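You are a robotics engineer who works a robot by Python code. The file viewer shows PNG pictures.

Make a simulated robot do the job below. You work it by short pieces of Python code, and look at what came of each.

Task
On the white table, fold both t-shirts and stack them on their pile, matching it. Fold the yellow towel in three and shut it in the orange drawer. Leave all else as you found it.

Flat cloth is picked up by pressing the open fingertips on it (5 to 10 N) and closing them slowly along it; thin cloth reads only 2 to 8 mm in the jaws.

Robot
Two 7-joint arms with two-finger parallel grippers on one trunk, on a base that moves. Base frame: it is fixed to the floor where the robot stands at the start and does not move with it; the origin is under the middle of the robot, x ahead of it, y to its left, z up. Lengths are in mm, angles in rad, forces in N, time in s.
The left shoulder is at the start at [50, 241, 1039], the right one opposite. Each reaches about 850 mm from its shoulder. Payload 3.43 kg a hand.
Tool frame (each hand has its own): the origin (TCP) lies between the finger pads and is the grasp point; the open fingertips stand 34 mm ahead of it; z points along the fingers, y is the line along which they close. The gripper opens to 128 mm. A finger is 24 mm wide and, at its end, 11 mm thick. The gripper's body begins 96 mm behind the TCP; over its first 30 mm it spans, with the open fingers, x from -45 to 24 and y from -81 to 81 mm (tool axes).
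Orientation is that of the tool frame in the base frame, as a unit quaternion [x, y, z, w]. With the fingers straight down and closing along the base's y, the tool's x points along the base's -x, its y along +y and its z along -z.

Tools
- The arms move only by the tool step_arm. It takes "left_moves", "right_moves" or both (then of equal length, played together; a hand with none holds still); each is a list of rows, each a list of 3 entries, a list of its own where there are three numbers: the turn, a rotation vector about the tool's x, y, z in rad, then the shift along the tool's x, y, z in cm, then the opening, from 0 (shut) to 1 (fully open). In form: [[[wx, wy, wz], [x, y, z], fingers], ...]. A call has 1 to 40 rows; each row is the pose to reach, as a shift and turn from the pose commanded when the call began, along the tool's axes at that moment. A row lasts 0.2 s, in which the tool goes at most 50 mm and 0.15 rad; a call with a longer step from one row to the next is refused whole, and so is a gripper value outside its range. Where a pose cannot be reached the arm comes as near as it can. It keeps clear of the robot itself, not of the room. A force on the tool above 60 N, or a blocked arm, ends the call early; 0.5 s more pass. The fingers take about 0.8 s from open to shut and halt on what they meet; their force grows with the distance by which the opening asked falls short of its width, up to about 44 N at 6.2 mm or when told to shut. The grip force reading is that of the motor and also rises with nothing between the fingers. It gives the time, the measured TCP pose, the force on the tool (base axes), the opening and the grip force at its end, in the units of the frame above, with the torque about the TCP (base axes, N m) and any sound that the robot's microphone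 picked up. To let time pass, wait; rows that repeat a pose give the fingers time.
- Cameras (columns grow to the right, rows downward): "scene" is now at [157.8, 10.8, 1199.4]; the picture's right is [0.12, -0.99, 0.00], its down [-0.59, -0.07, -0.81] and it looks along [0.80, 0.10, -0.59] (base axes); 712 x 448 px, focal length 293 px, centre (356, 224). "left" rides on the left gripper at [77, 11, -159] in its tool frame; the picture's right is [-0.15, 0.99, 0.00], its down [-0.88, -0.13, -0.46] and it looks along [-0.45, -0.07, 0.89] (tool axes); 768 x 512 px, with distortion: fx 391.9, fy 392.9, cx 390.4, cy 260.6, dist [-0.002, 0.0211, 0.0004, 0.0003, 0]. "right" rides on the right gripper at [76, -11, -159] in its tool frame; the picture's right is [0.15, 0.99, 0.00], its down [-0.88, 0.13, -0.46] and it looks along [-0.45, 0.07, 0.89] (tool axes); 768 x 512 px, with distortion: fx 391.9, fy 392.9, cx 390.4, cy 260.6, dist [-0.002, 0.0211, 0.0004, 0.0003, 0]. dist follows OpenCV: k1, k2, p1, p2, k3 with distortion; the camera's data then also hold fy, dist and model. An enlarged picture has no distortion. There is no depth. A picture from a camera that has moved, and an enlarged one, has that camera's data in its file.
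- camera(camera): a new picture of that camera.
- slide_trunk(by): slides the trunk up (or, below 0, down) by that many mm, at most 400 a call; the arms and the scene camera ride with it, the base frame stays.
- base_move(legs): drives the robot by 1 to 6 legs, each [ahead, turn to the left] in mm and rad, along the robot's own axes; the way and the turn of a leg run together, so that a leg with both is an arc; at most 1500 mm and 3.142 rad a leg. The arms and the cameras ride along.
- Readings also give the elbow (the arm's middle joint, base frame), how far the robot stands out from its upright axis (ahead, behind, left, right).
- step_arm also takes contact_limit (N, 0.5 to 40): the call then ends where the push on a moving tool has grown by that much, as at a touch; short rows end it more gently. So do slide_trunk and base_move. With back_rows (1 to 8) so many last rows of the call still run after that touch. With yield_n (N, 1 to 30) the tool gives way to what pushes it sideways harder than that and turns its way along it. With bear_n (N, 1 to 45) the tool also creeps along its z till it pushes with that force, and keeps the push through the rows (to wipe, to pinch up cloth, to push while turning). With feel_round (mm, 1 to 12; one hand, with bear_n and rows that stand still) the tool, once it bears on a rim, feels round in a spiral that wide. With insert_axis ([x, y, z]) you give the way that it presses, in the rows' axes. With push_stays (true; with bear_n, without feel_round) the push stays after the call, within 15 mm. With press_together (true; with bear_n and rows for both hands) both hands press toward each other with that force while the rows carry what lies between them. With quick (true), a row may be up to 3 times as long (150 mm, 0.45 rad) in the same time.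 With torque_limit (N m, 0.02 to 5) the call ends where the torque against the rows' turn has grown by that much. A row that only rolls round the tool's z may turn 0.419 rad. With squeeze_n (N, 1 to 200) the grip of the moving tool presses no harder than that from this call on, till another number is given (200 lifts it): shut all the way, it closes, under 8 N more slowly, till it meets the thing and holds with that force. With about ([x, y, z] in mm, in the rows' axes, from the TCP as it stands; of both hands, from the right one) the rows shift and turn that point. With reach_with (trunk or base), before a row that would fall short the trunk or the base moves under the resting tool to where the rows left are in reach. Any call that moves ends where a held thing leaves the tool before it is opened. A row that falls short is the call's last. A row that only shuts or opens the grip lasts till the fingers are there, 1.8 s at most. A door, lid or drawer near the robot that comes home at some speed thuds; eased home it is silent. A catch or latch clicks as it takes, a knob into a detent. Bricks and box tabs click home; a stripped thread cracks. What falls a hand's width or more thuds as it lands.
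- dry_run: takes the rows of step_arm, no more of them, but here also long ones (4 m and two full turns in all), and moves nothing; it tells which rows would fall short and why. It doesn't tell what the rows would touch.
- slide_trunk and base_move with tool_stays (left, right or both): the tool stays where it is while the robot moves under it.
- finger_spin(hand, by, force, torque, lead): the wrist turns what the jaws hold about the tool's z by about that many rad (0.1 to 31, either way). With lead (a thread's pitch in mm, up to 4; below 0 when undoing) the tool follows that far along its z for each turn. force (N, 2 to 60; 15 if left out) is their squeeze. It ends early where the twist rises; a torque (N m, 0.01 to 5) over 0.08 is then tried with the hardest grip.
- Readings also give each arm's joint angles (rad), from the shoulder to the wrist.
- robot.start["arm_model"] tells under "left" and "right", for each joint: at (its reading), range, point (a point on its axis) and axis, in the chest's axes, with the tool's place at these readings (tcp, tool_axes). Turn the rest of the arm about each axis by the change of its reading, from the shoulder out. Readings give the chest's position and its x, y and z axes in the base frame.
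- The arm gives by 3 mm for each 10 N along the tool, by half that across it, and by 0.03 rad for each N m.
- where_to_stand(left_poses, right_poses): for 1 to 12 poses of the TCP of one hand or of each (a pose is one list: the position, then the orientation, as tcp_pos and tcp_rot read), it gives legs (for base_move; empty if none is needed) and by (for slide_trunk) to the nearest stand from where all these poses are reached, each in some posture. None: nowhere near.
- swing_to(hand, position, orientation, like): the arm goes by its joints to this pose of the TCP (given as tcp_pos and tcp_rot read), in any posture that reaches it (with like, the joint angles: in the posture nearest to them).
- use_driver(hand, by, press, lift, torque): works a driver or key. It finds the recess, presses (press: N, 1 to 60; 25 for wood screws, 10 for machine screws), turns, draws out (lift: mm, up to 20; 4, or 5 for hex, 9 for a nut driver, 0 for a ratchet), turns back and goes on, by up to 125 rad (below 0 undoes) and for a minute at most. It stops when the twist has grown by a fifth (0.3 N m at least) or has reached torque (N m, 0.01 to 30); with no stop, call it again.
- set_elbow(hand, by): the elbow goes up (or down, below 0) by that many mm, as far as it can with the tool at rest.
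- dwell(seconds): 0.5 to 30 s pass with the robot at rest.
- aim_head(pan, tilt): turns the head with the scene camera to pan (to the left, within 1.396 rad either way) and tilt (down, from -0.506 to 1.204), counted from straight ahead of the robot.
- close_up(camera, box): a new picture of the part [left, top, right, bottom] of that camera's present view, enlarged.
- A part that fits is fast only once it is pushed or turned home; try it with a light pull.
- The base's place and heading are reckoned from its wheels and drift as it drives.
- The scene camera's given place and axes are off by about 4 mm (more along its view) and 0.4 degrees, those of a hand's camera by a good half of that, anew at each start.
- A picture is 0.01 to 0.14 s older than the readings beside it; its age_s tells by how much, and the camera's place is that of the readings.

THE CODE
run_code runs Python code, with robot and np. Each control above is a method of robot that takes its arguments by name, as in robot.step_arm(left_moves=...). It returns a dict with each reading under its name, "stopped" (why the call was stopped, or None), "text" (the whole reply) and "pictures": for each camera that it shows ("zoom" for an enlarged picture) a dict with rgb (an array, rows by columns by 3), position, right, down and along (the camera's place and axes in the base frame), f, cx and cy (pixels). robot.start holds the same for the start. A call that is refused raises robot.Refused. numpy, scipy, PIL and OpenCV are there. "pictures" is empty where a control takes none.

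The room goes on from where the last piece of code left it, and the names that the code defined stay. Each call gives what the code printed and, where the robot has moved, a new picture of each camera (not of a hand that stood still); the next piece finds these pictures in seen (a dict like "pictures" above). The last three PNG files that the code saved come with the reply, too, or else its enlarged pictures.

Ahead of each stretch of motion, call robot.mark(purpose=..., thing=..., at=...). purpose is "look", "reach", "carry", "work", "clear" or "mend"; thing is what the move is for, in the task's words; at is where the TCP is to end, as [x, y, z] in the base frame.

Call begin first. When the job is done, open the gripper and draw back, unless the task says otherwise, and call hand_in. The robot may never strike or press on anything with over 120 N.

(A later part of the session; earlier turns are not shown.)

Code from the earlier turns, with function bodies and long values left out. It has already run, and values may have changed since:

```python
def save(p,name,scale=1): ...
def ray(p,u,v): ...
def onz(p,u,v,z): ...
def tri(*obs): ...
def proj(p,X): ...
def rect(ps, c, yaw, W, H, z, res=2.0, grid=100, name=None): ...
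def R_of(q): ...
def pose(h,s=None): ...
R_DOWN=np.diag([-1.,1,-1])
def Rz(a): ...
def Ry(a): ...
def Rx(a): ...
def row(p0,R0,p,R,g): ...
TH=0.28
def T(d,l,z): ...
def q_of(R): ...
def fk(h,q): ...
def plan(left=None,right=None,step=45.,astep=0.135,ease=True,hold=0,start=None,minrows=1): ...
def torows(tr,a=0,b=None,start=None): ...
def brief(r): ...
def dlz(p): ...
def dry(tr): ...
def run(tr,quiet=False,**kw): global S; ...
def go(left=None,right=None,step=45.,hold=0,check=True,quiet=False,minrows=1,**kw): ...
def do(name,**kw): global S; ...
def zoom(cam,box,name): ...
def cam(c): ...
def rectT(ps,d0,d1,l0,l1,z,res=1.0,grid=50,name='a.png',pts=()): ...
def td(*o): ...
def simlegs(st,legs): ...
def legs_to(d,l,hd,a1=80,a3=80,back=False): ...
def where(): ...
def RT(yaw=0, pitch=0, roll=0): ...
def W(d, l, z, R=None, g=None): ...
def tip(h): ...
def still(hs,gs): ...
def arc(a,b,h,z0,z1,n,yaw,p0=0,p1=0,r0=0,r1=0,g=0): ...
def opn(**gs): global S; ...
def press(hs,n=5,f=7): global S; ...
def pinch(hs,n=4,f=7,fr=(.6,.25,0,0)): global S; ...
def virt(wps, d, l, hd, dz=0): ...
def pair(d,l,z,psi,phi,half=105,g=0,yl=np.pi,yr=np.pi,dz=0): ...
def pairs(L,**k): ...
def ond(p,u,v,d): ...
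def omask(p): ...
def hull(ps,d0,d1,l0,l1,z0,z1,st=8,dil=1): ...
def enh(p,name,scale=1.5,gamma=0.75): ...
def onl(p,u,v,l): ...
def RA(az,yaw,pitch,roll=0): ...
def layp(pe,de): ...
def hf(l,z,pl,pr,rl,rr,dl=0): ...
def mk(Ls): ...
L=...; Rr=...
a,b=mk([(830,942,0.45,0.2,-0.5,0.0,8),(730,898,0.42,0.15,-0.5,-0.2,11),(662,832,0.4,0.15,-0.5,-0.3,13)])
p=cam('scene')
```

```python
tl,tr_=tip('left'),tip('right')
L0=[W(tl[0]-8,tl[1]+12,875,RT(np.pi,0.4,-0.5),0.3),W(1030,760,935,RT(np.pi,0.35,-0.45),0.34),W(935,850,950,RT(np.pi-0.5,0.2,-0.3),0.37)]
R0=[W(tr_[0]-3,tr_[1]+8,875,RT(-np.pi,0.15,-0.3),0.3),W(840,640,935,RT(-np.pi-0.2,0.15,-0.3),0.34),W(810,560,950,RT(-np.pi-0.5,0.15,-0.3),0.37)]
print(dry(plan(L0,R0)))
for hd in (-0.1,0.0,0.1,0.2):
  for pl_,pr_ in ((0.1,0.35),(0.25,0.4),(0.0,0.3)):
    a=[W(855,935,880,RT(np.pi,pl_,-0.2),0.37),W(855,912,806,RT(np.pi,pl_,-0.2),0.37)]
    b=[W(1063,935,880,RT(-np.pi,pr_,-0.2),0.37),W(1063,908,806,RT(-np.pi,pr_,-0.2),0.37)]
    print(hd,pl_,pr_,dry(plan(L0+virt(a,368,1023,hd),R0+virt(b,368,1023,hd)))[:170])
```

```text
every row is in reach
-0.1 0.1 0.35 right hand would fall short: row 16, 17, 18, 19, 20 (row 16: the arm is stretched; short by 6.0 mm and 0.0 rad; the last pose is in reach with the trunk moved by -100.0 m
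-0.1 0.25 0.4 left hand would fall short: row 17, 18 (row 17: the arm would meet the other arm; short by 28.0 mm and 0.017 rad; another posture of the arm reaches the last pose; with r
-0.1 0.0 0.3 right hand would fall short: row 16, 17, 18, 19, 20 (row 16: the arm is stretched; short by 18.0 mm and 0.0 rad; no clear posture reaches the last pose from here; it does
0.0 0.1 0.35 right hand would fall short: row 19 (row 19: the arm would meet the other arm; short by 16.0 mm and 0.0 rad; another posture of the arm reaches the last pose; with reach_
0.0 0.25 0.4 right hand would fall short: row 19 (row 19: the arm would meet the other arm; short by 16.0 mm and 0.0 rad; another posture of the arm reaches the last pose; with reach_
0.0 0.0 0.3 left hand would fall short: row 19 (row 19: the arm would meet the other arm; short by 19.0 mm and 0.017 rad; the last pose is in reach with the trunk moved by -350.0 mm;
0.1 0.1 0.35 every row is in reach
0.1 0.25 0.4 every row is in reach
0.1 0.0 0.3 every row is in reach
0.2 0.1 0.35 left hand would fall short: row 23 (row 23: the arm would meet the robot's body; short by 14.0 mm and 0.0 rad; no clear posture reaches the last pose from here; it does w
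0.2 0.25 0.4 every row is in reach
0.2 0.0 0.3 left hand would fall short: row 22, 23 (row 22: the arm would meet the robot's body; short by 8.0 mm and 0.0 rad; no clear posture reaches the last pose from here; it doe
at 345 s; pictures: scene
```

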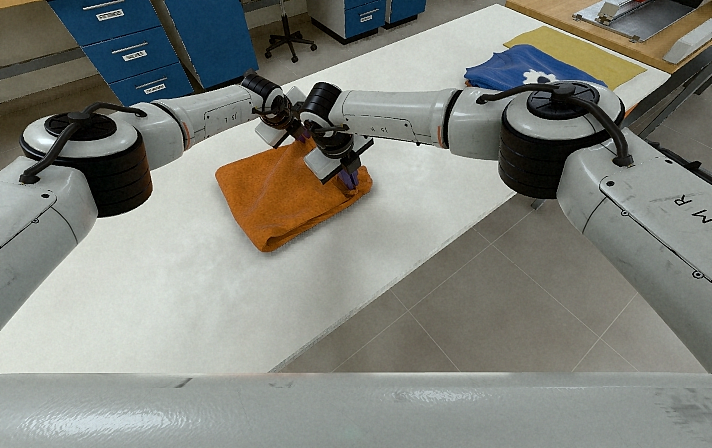

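```python
robot.mark(purpose='clear',thing='orange t-shirt',at=T(935,850,980).tolist())
opn(left=0.28,right=0.28)
go(L0,R0,step=40)
robot.mark(purpose='reach',thing='folded orange t-shirt',at=T(855,915,840).tolist())
do('base_move',legs=[[0,0.748]]); where(); print(tip('left'),tip('right'))
p=cam('scene'); enh(p,'s.png',2)
rectT([p],700,1200,500,1200,810,res=0.7,name='a.png')
```

```text
t=349.0 stop=None
 left: pos [ 653.8 1083.9  981.6] dlz [927.9 861.  981.6] F [0.1, 1.7, 0.7] w 47.2 gf 0.0 q [1.86, 0.8, -2.02, 1.77, -1.65, 1.0, 1.17]
 right: pos [617.1 770.3 982.9] dlz [805.9 569.8 982.9] F [-0.2, 1.9, 0.5] w 46.6 gf 0.1 q [1.66, 0.2, -1.79, 1.13, -1.74, 1.37, 0.8] | [] {"left joints allow a turn about the tool's z of": [4.189, -1.745], "right joints allow a turn about the tool's z of": [2.269, -3.665]}
t=351.7 stop=None
 left: pos [ 501.3 1478.6  981.6] dlz [ 890.4 1282.5  981.6] F [-2.0, 0.3, -1.3] w 47.2 gf 0.2 q [1.86, 0.8, -2.02, 1.77, -1.65, 1.0, 1.17]
 right: pos [ 685.1 1221.9  982.3] dlz [996.1 985.  982.3] F [-0.7, 1.5, 0.3] w 46.6 gf 0.0 q [1.66, 0.2, -1.79, 1.13, -1.74, 1.37, 0.8] | [] {}
 base [68.1, 1086.4, 0.371] chest [69.1, 1084.1, 1223.0] out [670.0, 280.0, 520.0, 350.0] head [0.0, 0.979]
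robot d,l,hd [ 365.7 1025.3] 0.091
[ 902.2 1279.7  949.8] [1006.6  980.9  950.2]
at 352 s; pictures: scene, right, left, s.png, a.png
```

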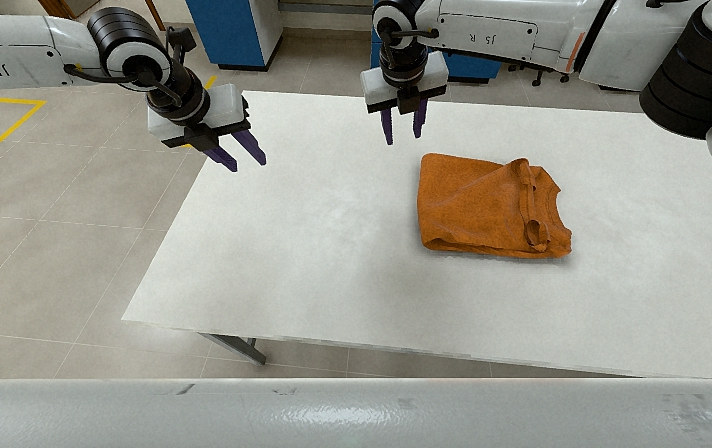

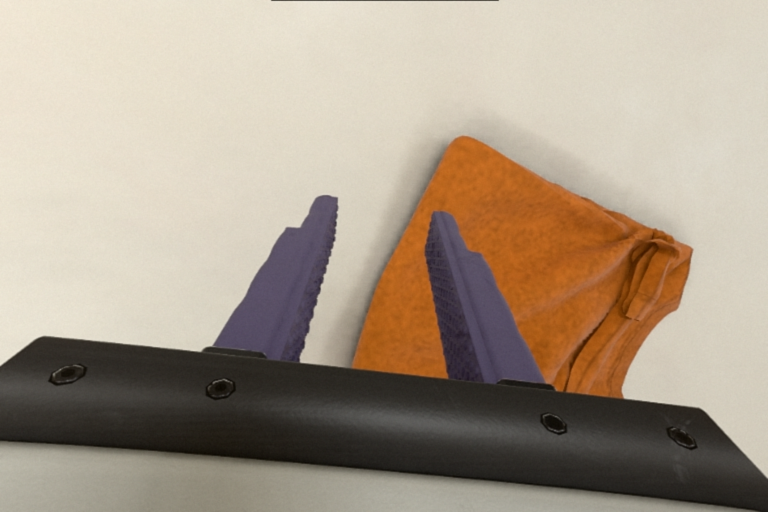

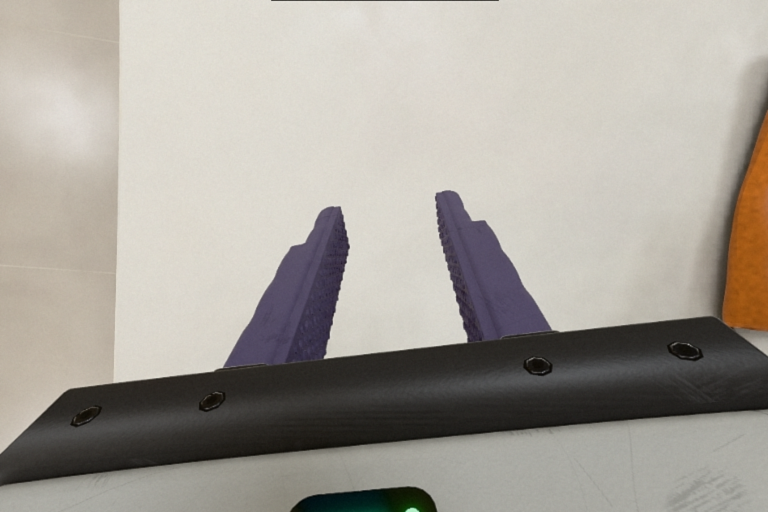

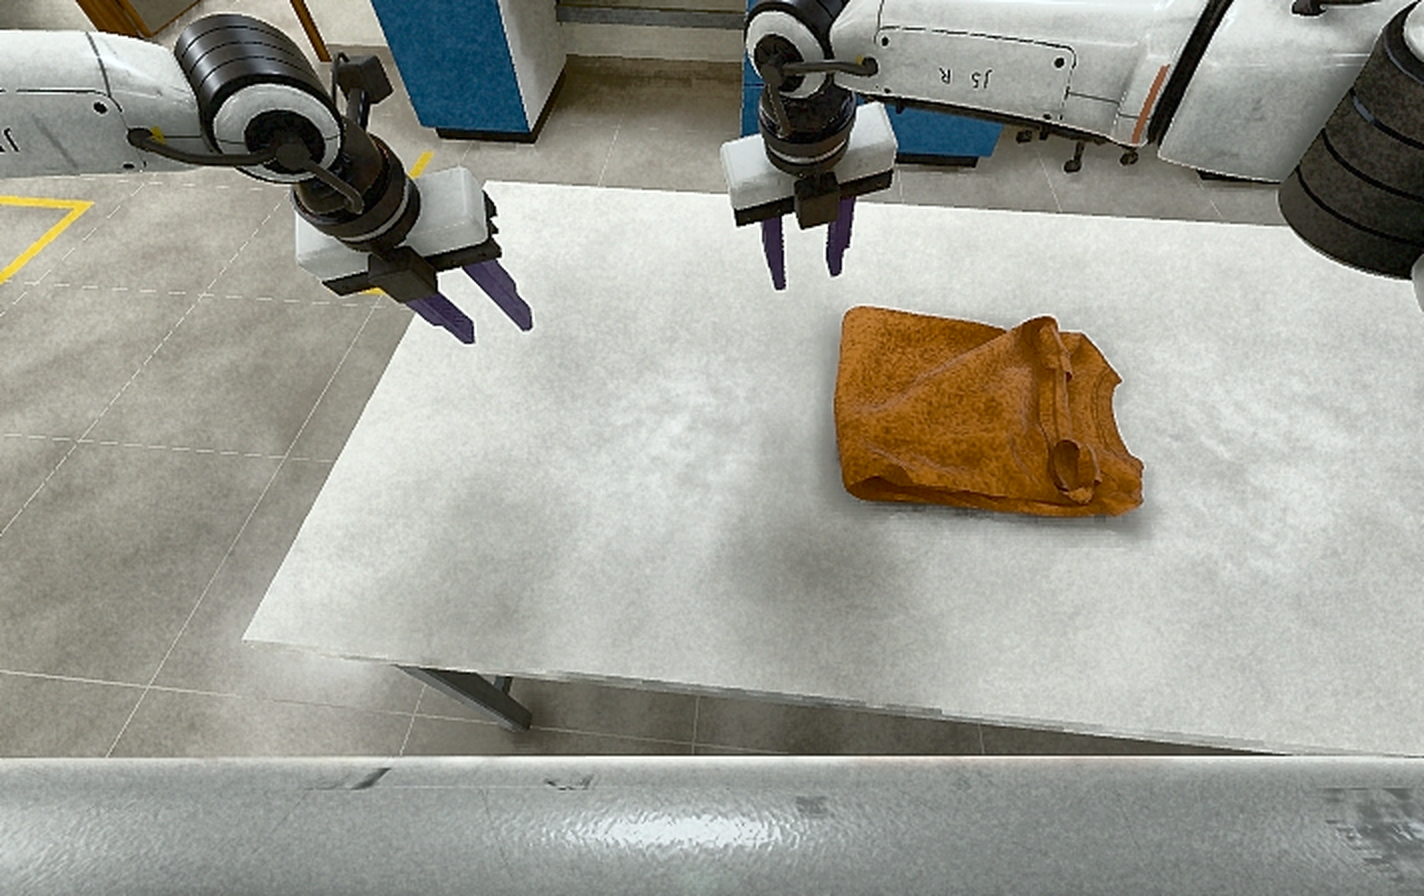

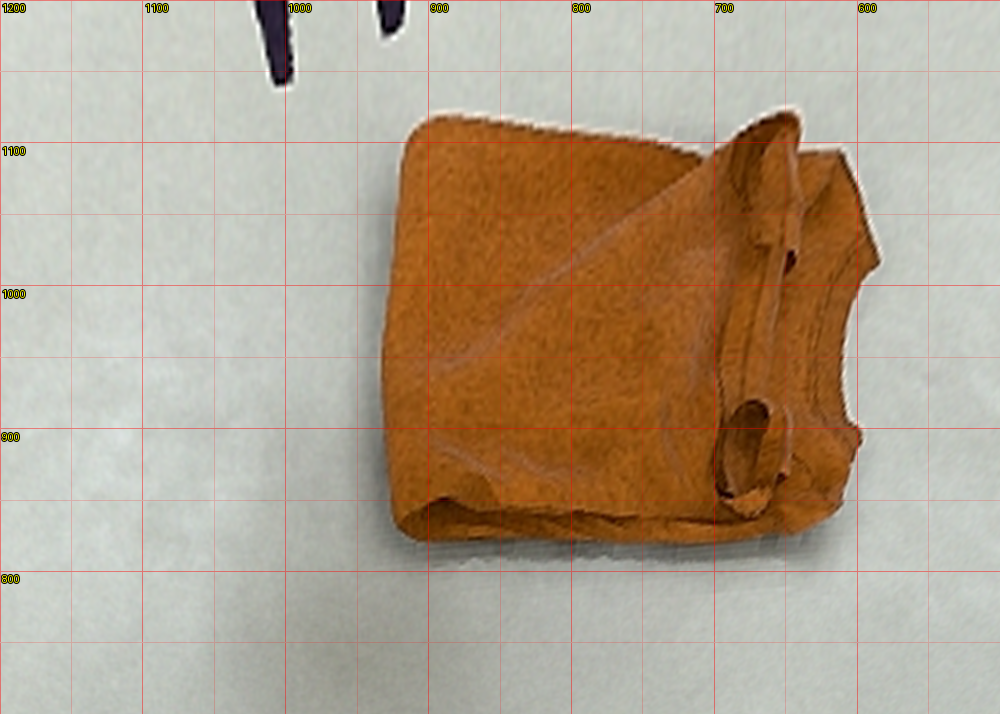

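```python
pl=cam('left'); pr=cam('right'); p=cam('scene')
td((pr,461,137),(p,426,154))
td((pl,726,327),(p,427,249))
for z in (808,820,832):
    rectT([pr],950,1150,800,1000,z,res=0.5,name=f'r{z}.png')
from PIL import Image
ims=[Image.open(f'r{z}.png') for z in (808,820,832)]
o=Image.new('RGB',(1200,400)); [o.paste(im,(400*i,0)) for i,im in enumerate(ims)]; o.save('a.png')
zoom('scene',[400,140,590,270],'z.png')
```

```text
[1093.   912.   825.6] [3.5, 3.5]
[825.1 911.7 808.9] [3.1, 3.1]
at 352 s; pictures: r832.png, a.png, z.png
```

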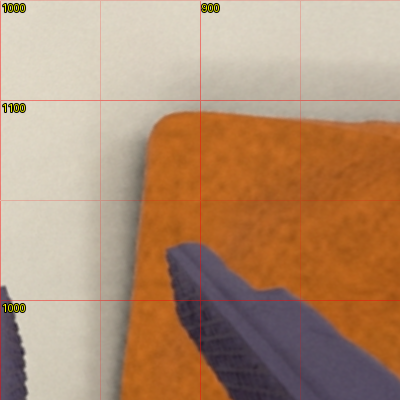

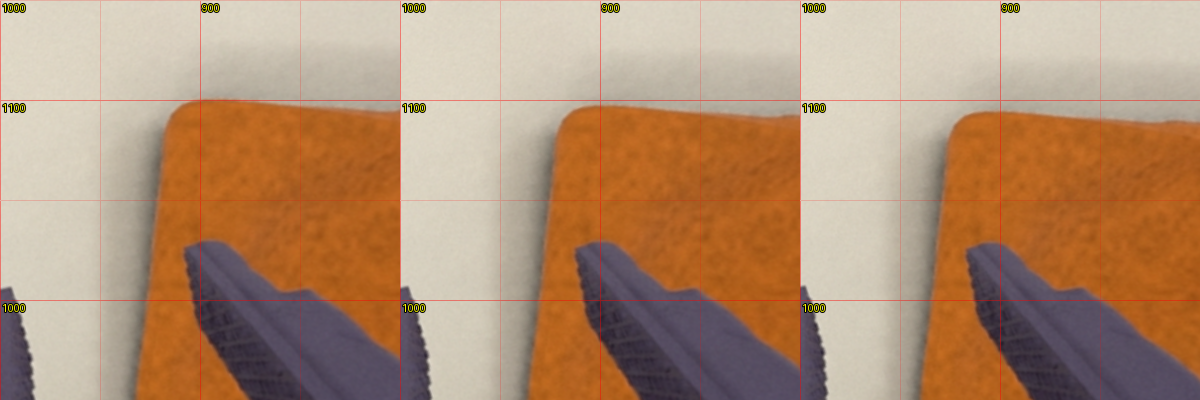

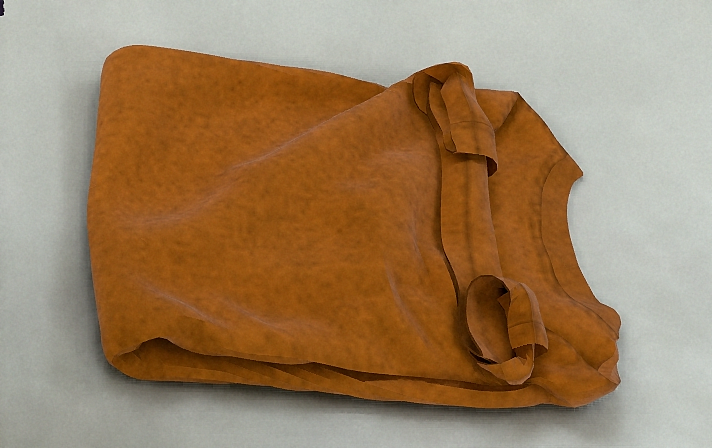

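```python
robot.mark(purpose='reach',thing='folded orange t-shirt',at=T(851,913,838).tolist())
a=[W(865,1020,915,RT(np.pi,0.17,-0.2),0.37),W(843,922,870,RT(np.pi,0.15,-0.2),0.37),W(850,909,820,RT(np.pi,0.15,-0.2),0.37)]
b=[W(1035,945,915,RT(-np.pi-0.05,0.35,-0.18),0.37),W(1046,922,870,RT(-np.pi,0.35,-0.2),0.37),W(1057,909,820,RT(-np.pi,0.35,-0.2),0.37)]
print(dry(plan(a,b)))
go(a,b,step=42); print(tip('left'),tip('right'))
```

```text
every row is in reach
t=354.6 stop=None
 left: pos [ 558.3 1112.8  852.5] dlz [844.1 915.2 852.5] F [-2.2, 0.7, 0.1] w 47.0 gf 0.0 q [1.48, -0.19, -1.96, 1.14, -1.58, 0.96, 1.3]
 right: pos [ 751.  1168.2  850.9] dlz [1044.6  915.2  850.9] F [-0.7, 0.1, 2.3] w 46.6 gf 0.1 q [1.41, 0.17, -1.87, 0.83, -1.88, 1.13, 0.88] | [] {"left joints allow a turn about the tool's z of": [4.189, -1.745], "right joints allow a turn about the tool's z of": [2.094, -3.84]}
[849.2 908.4 819.6] [1056.2  908.7  819.6]
at 355 s; pictures: scene, right, left
```

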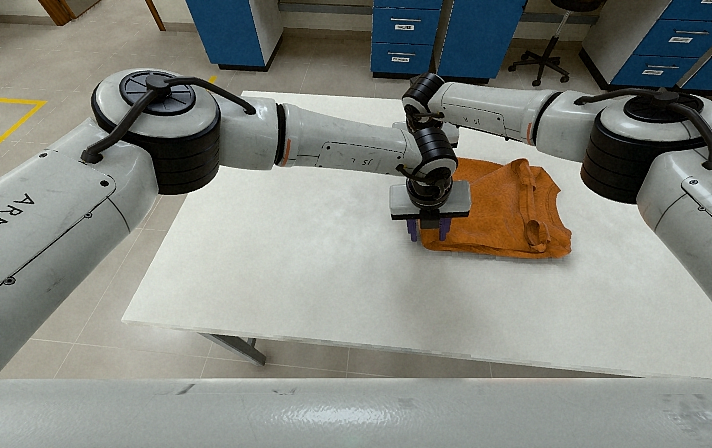

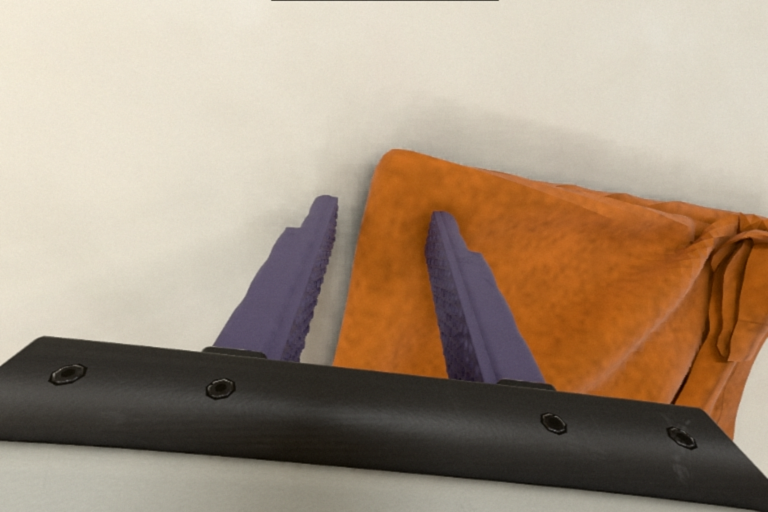

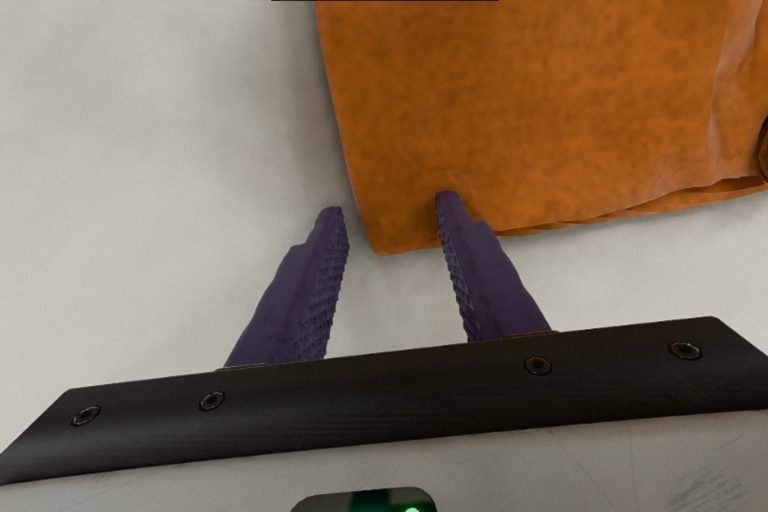

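```python
pinch(['left','right'],n=7)
```

```text
t=363.1 stop=None
 left: pos [ 562.6 1109.9  841.6] dlz [847.4 911.2 841.6] F [-1.9, 0.0, 8.2] w 8.4 gf 32.4 q [1.45, -0.21, -1.97, 1.09, -1.6, 0.94, 1.28]
 right: pos [ 757.5 1167.4  841.9] dlz [1050.6  912.6  841.9] F [1.8, 0.8, 7.5] w 7.8 gf 20.7 q [1.38, 0.14, -1.87, 0.75, -1.88, 1.1, 0.85] | [] {'left_mean force': [-2.76, 1.76, 4.92], 'right_mean force': [-0.23, 0.26, 5.55], "left joints allow a turn about the tool's z of": [4.189, -1.745], "right joints allow a turn about the tool's z of": [2.269, -3.84]}
[array([852.8, 904.3, 808.8]), array([1062.4,  906. ,  810.7])]
at 363 s; pictures: scene, right, left
```

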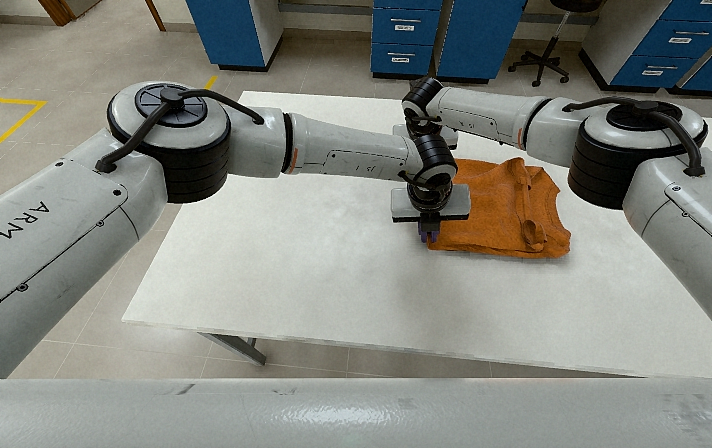

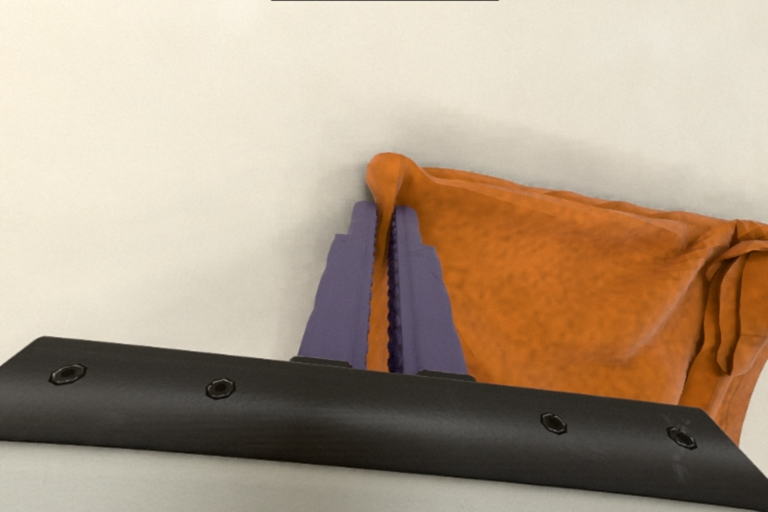

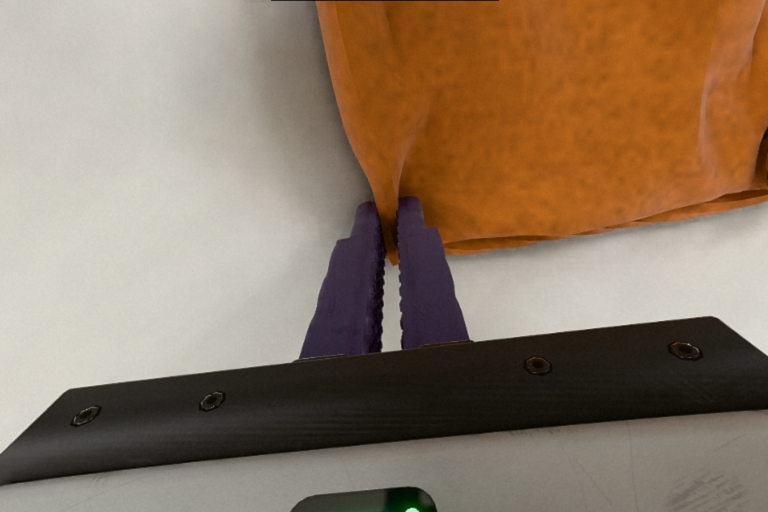

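```python
def pm(d,l,z,psi,phi,pl=0,pr=0,half=105,g=0):
    # mirror pair; pl/pr: extra lean along the pair line toward the right hand's side
    u=np.array([np.cos(psi),np.sin(psi)])*half
    f=lambda q:Rz(TH+psi)@Rx(phi)@Ry(q)@R_DOWN
    return W(d+u[0],l+u[1],z,f(pl),g),W(d-u[0],l-u[1],z,f(pr),g)
def pms(Ls,**k):
    o=[pm(*x,**k) for x in Ls]; return dict(left=[a for a,b in o],right=[b for a,b in o])
x=pm(957,905,810,np.pi,0.2,0.15,0.35)
print(np.round(x[0][1]-pose('left')[1],2),np.round(x[1][1]-pose('right')[1],2),x[0][0]-pose('left')[0],x[1][0]-pose('right')[0])
lift=[(957,897,860,np.pi,0.2,0.15,0.35),(950,870,960,np.pi-0.05,0.15,0.15,0.38),(935,855,1060,np.pi-0.15,0.05,0.15,0.42),(915,865,1150,np.pi-0.45,-0.15,0.15,0.35),(885,950,1215,np.pi-1.0,-0.45,0.05,0.15),(850,1040,1245,np.pi/2+0.09,-0.7,0,0)]
tr=plan(**pms(lift),step=36); print(len(tr['left']),dry(tr))
```

```text
[[ 0.  0. -0.]
 [-0. -0.  0.]
 [-0. -0. -0.]] [[ 0.  0. -0.]
 [ 0. -0.  0.]
 [-0. -0. -0.]] [-0.6  0.3  1.3] [ 0.1 -1.3 -0.6]
20 left hand would fall short: row 6, 7, 8, 9, 10, 11, 12 (row 6: the arm would meet the other arm; short by 25.0 mm and 0.035 rad; another posture of the arm reaches the last pose; with reach_with the robot looks for a place from which the rows are in reach)
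at 363 s; pictures: scene
```

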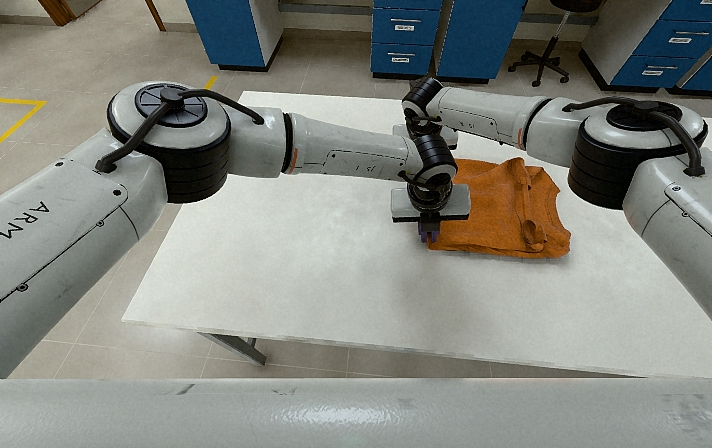

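```python
V=[
[(957,899,860,np.pi,0.2,0.15,0.35),(950,890,960,np.pi-0.1,0.15,0.12,0.3),(935,890,1060,np.pi-0.25,0.05,0.1,0.28),(910,910,1150,np.pi-0.55,-0.15,0.1,0.2),(880,975,1215,np.pi-1.05,-0.45,0.05,0.1),(850,1040,1245,np.pi/2+0.09,-0.7,0,0)],
[(957,899,860,np.pi,0.2,0.15,0.35),(950,890,960,np.pi-0.1,0.15,0.2,0.33),(935,890,1060,np.pi-0.25,0.05,0.25,0.33),(910,910,1150,np.pi-0.55,-0.15,0.2,0.25),(880,975,1215,np.pi-1.05,-0.45,0.05,0.1),(850,1040,1245,np.pi/2+0.09,-0.7,0,0)],
[(957,899,860,np.pi,0.2,0.15,0.35),(950,880,960,np.pi-0.05,0.15,0.2,0.33),(935,870,1060,np.pi-0.15,0.05,0.25,0.33),(910,890,1150,np.pi-0.45,-0.15,0.2,0.25),(880,965,1215,np.pi-1.0,-0.45,0.05,0.1),(850,1040,1245,np.pi/2+0.09,-0.7,0,0)]]
for v in V:
    tr=plan(**pms(v),step=36); print(len(tr['left']),dry(tr)[:220])
```

```text
19 every row is in reach
19 every row is in reach
20 every row is in reach
at 363 s; pictures: scene
```

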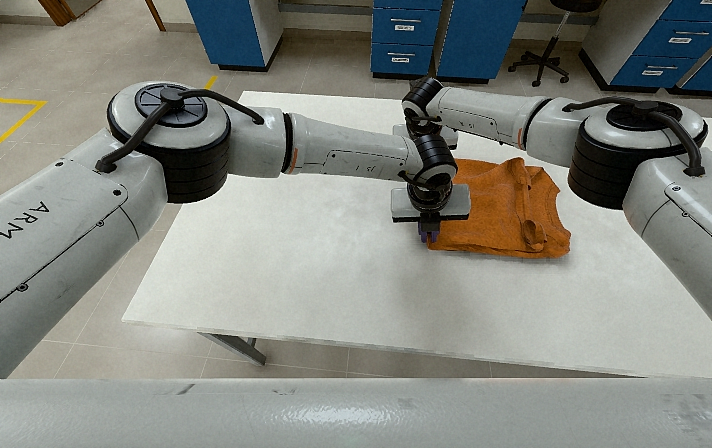

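```python
robot.mark(purpose='carry',thing='folded orange t-shirt',at=T(715,77,915).tolist())
go(**pms(V[2]),step=30)
p=cam('scene'); enh(p,'s.png',2)
```

```text
t=368.0 stop=None
 left: pos [ 475.7 1323.3 1268.4] dlz [ 822.9 1140.3 1268.4] F [-1.8, -1.2, -2.5] w 7.1 gf 27.1 q [2.23, 0.48, -1.52, 1.9, -1.58, 1.62, -0.16]
 right: pos [ 550.8 1126.3 1267.5] dlz [ 840.6  930.2 1267.5] F [0.3, 1.5, -0.1] w 6.7 gf 16.0 q [2.21, 0.68, -1.49, 2.01, -1.59, 1.63, 2.89] | [] {"left joints allow a turn about the tool's z of": [2.793, -3.142], "right joints allow a turn about the tool's z of": [0.0, -5.76]}
at 368 s; pictures: scene, right, left, s.png
```

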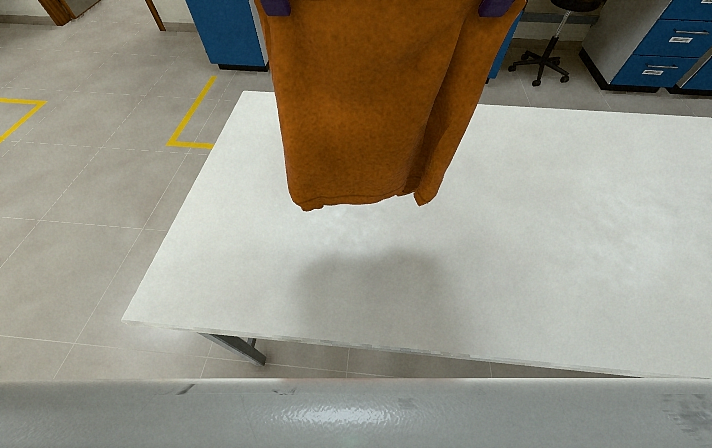

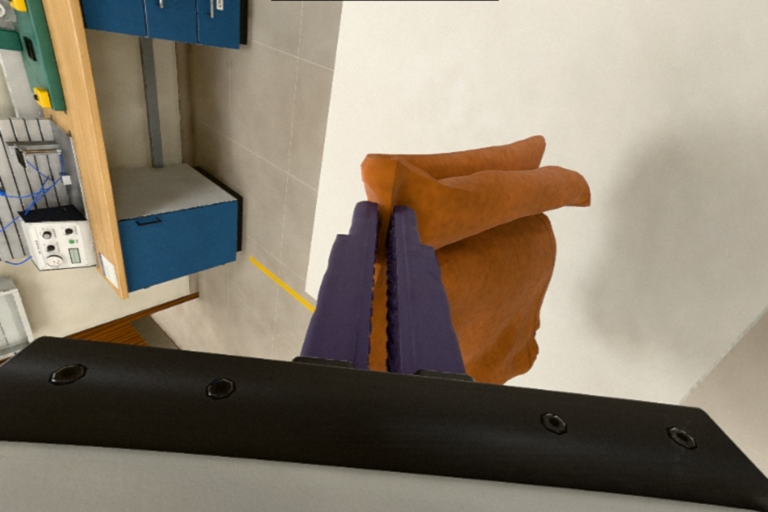

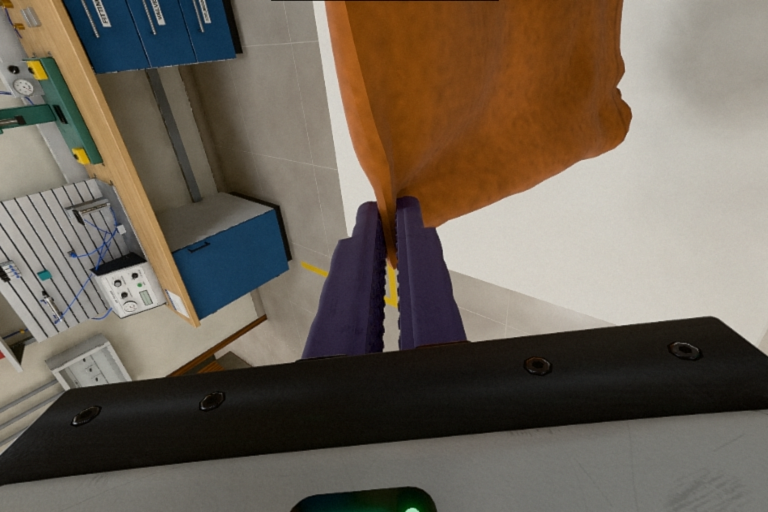

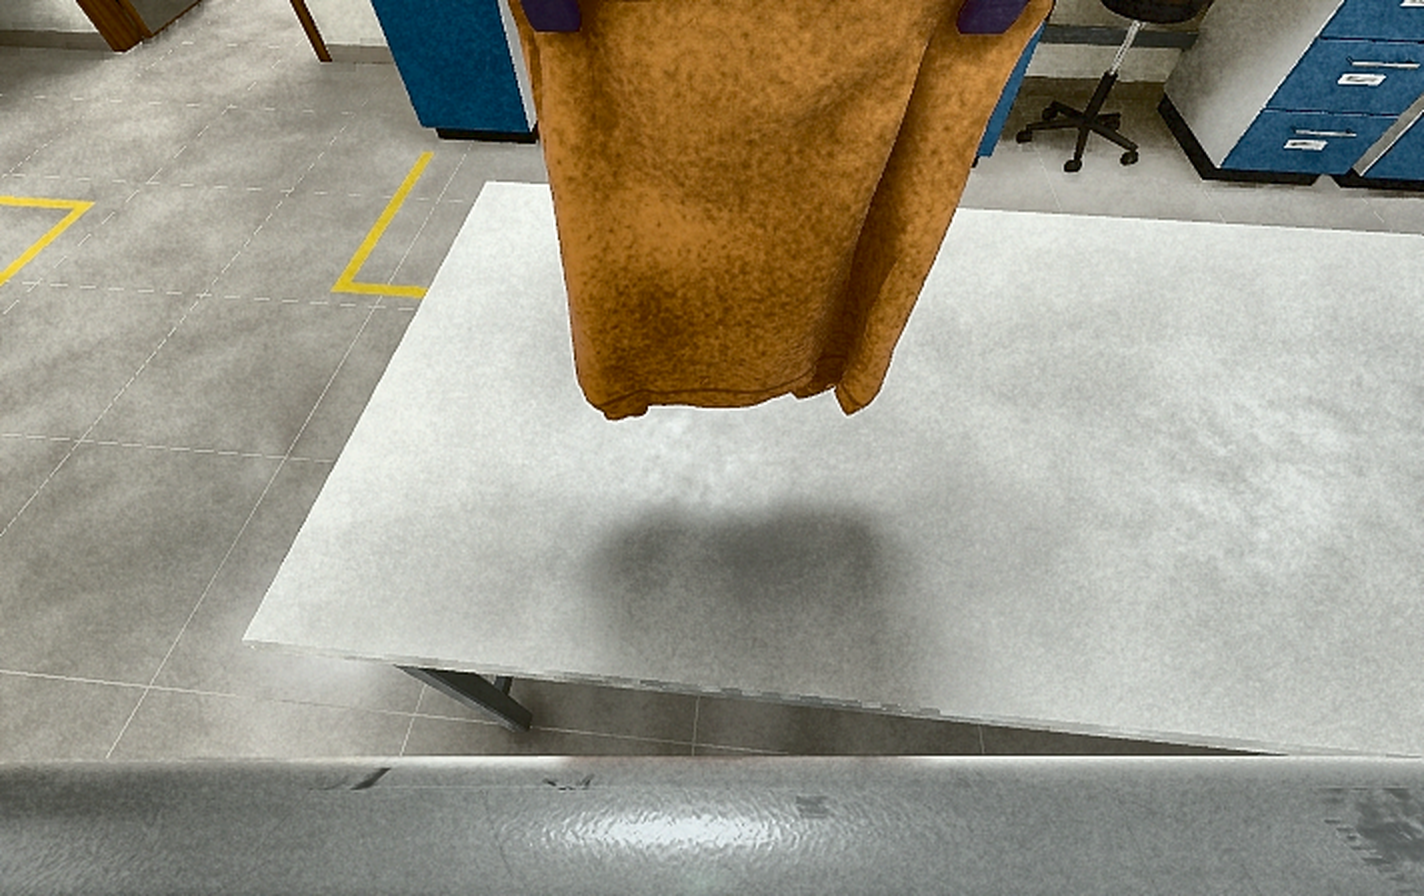

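```python
pl=cam('left'); pr=cam('right'); p=cam('scene')
td((pl,630,118),(p,305,210),(pr,537,350))
td((pr,590,200),(p,424,206))
td((pr,541,138),(p,430,200))
zoom('right',[350,100,650,300],'z.png')
zoom('scene',[250,100,490,250],'z2.png')
L=legs_to(305,-28,0,a1=60,a3=60)
```

```text
[ 795.3 1147.1  954.4] [4.3, 2.7, 3.1]
[821.9 950.2 958.2] [2.2, 2.2]
[920.5 919.8 861.9] [8.4, 8.4]
legs [[60.0, -1.7961], [984.4, 0.0], [60.0, 1.7051]] res [0. 0.] max d 402.1973649491632
at 370 s; pictures: z.png, z2.png
```

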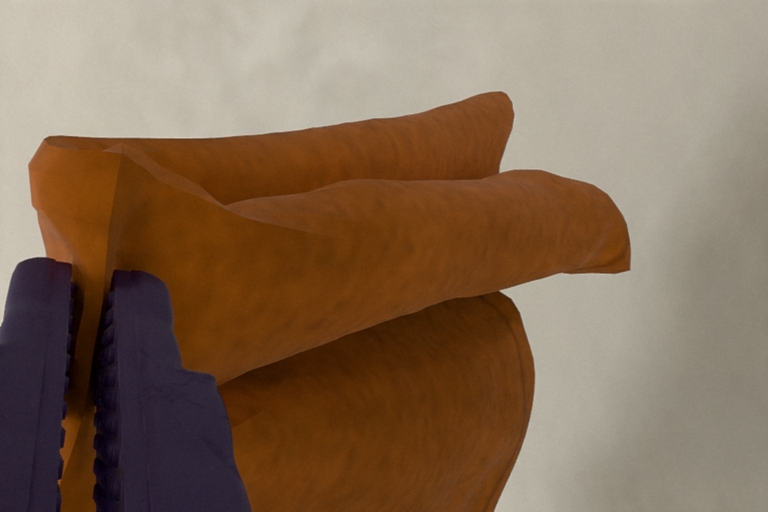

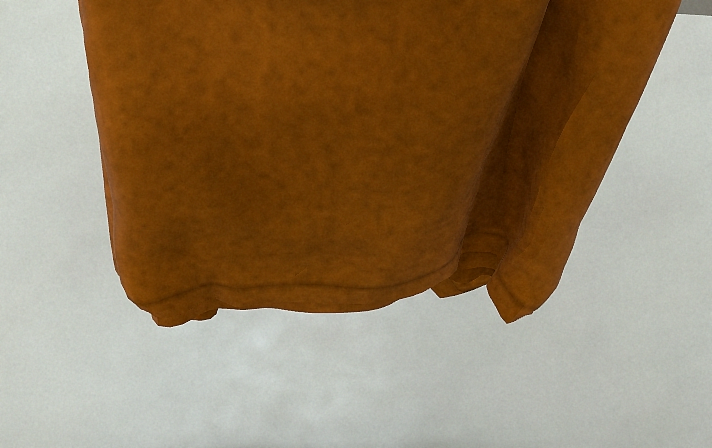

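```python
L=legs_to(305,-28,0,a1=0,a3=130)
do('base_move',legs=L); where(); print(tip('left'),tip('right'))
p=cam('scene'); enh(p,'s.png',2)
```

```text
legs [[0.0, -1.8016], [976.2, 0.0], [130.0, 1.7106]] res [ 0. -0.] max d 365.7767574928478
t=383.6 stop=None
 left: pos [ 715.2  314.2 1268. ] dlz [ 774.2  104.3 1268. ] F [-1.6, 0.5, -0.1] w 6.9 gf 25.9 q [2.23, 0.48, -1.52, 1.91, -1.59, 1.62, -0.15]
 right: pos [ 790.3  115.9 1267.8] dlz [ 791.6 -107.  1267.8] F [0.5, 2.4, -0.4] w 6.3 gf 14.8 q [2.21, 0.69, -1.49, 2.01, -1.59, 1.62, 2.89] | [] {}
 base [308.6, 77.1, 0.375] chest [308.3, 76.2, 1223.8] out [500.0, 280.0, 420.0, 480.0] head [0.0, 0.979]
robot d,l,hd [317.9 -11.2] 0.095
[ 795.8  106.4 1241.9] [ 813.2 -104.9 1241.6]
at 384 s; pictures: scene, right, left, s.png
```

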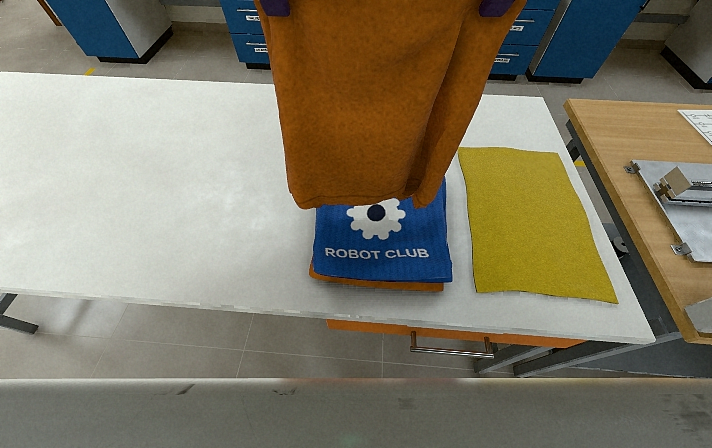

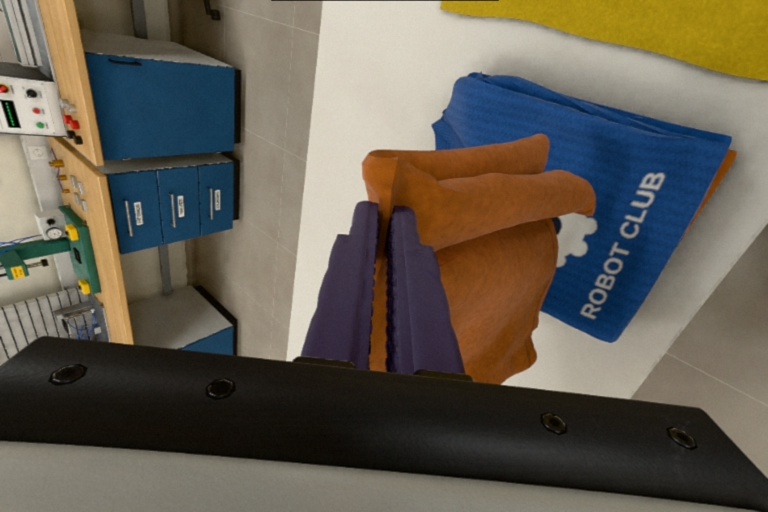

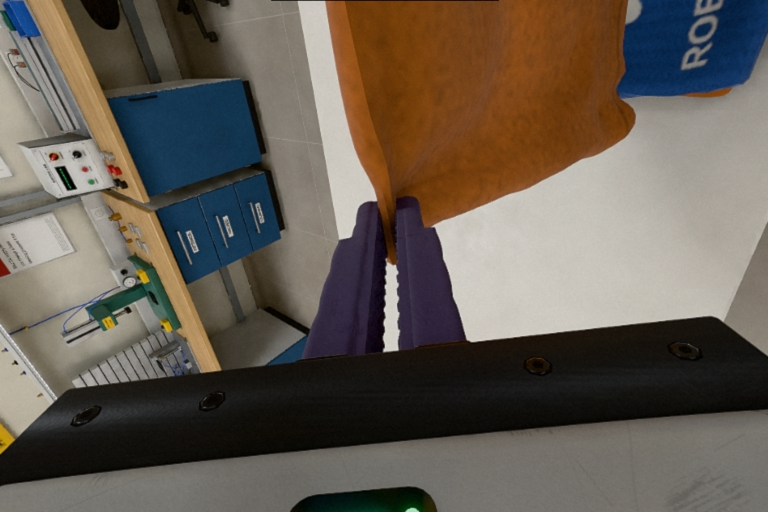

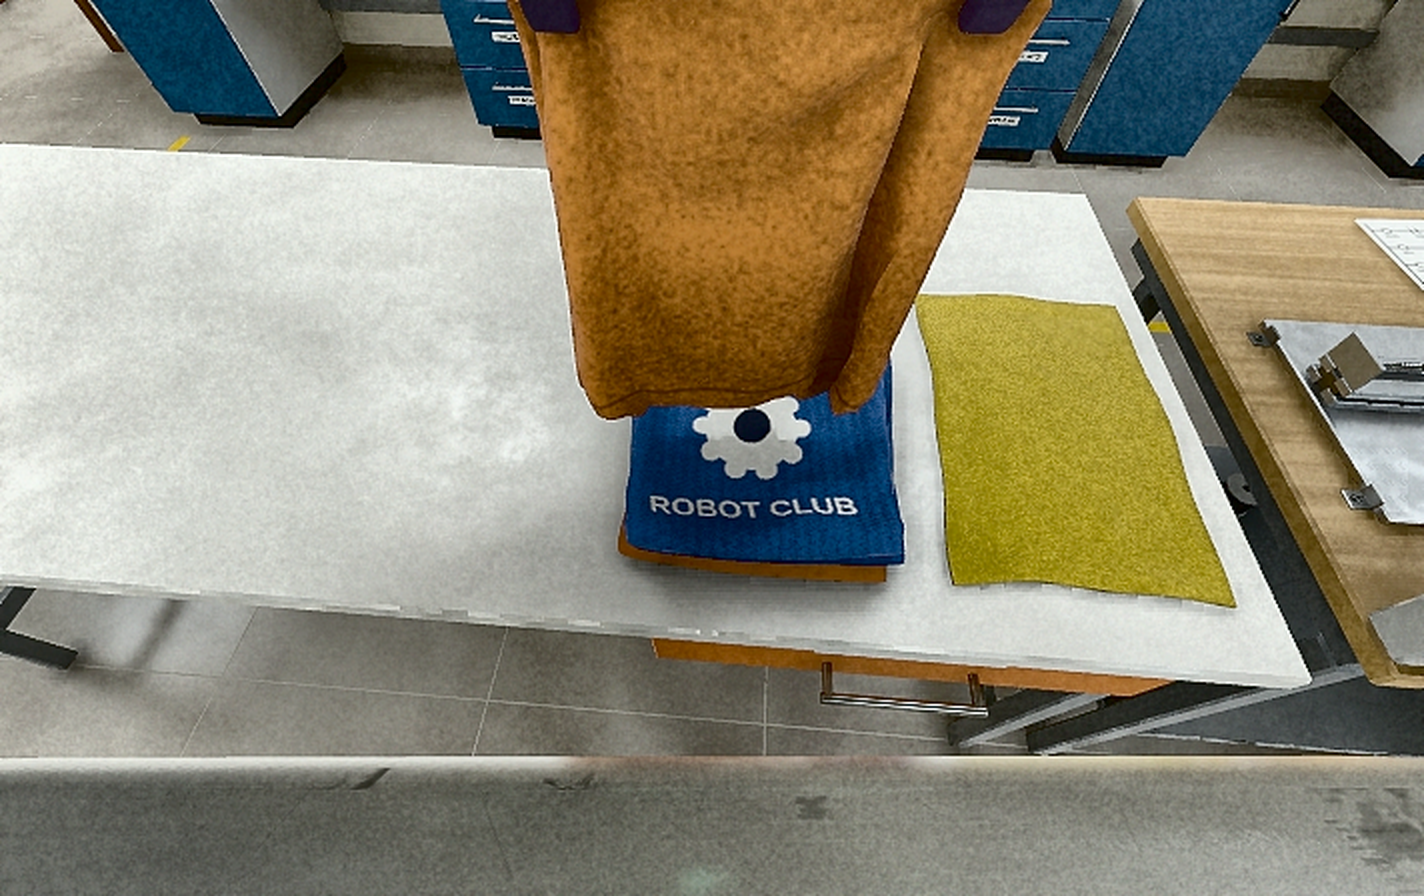

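```python
pl=cam('left'); pr=cam('right'); p=cam('scene')
rectT([p],550,1450,-650,650,799,res=1.0,name='a.png')
print('blue near-right'); td((pr,729,137),(p,451.5,281))
print('blue near-left'); td((pr,610,341),(p,315,274),(pl,752,75))
print('pile near-right'); td((pr,735,153),(p,443,290))
print('towel near-left?');print(onz(p,477,292,801) if True else 0)
rectT([pr],650,1150,-280,200,865,res=0.5,name='b.png')
```

```text
blue near-right
[ 700.8 -165.7  817. ] [0.4, 0.4]
blue near-left
[678.2  93.8 859.8] [10.1, 4.6, 8.0]
pile near-right
[ 687.2 -151.7  801.8] [0.1, 0.1]
towel near-left?
[722.8 -19.3 801. ]
at 385 s; pictures: a.png, b.png
```

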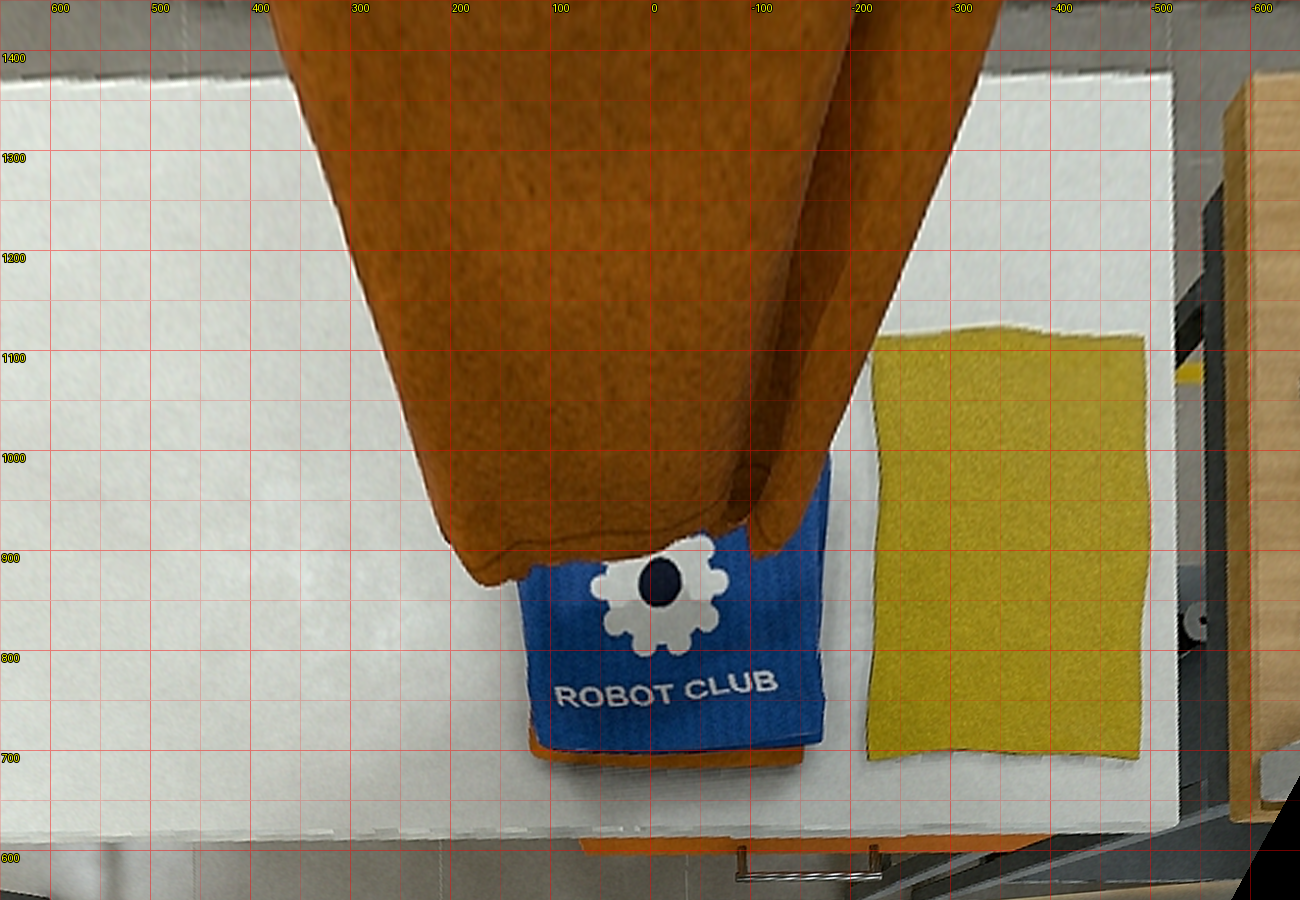

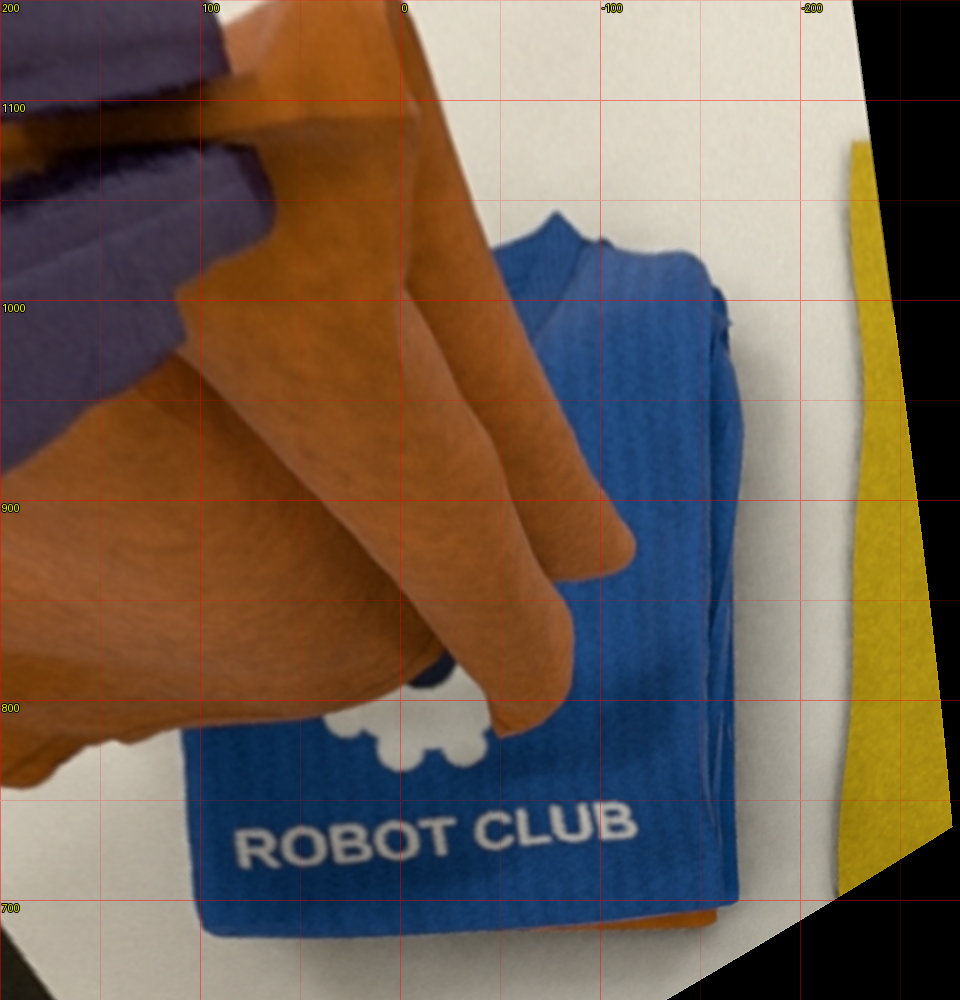

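```python
H2=np.pi/2
lay1=[(950,-26,1242,H2,-0.78),(1080,-28,1228,H2,-0.95)]
lay2=[(1060,-28,1188,H2,-0.95),(975,-28,1138,H2,-0.9),(870,-28,1053,H2,-0.8),(780,-28,955,H2,-0.65),(735,-28,900,H2,-0.5),(712,-28,890,H2,-0.4)]
tr=plan(**pms(lay1+lay2),step=40); print(len(tr['left']),dry(tr))
```

```text
22 every row is in reach
at 385 s; pictures: scene
```

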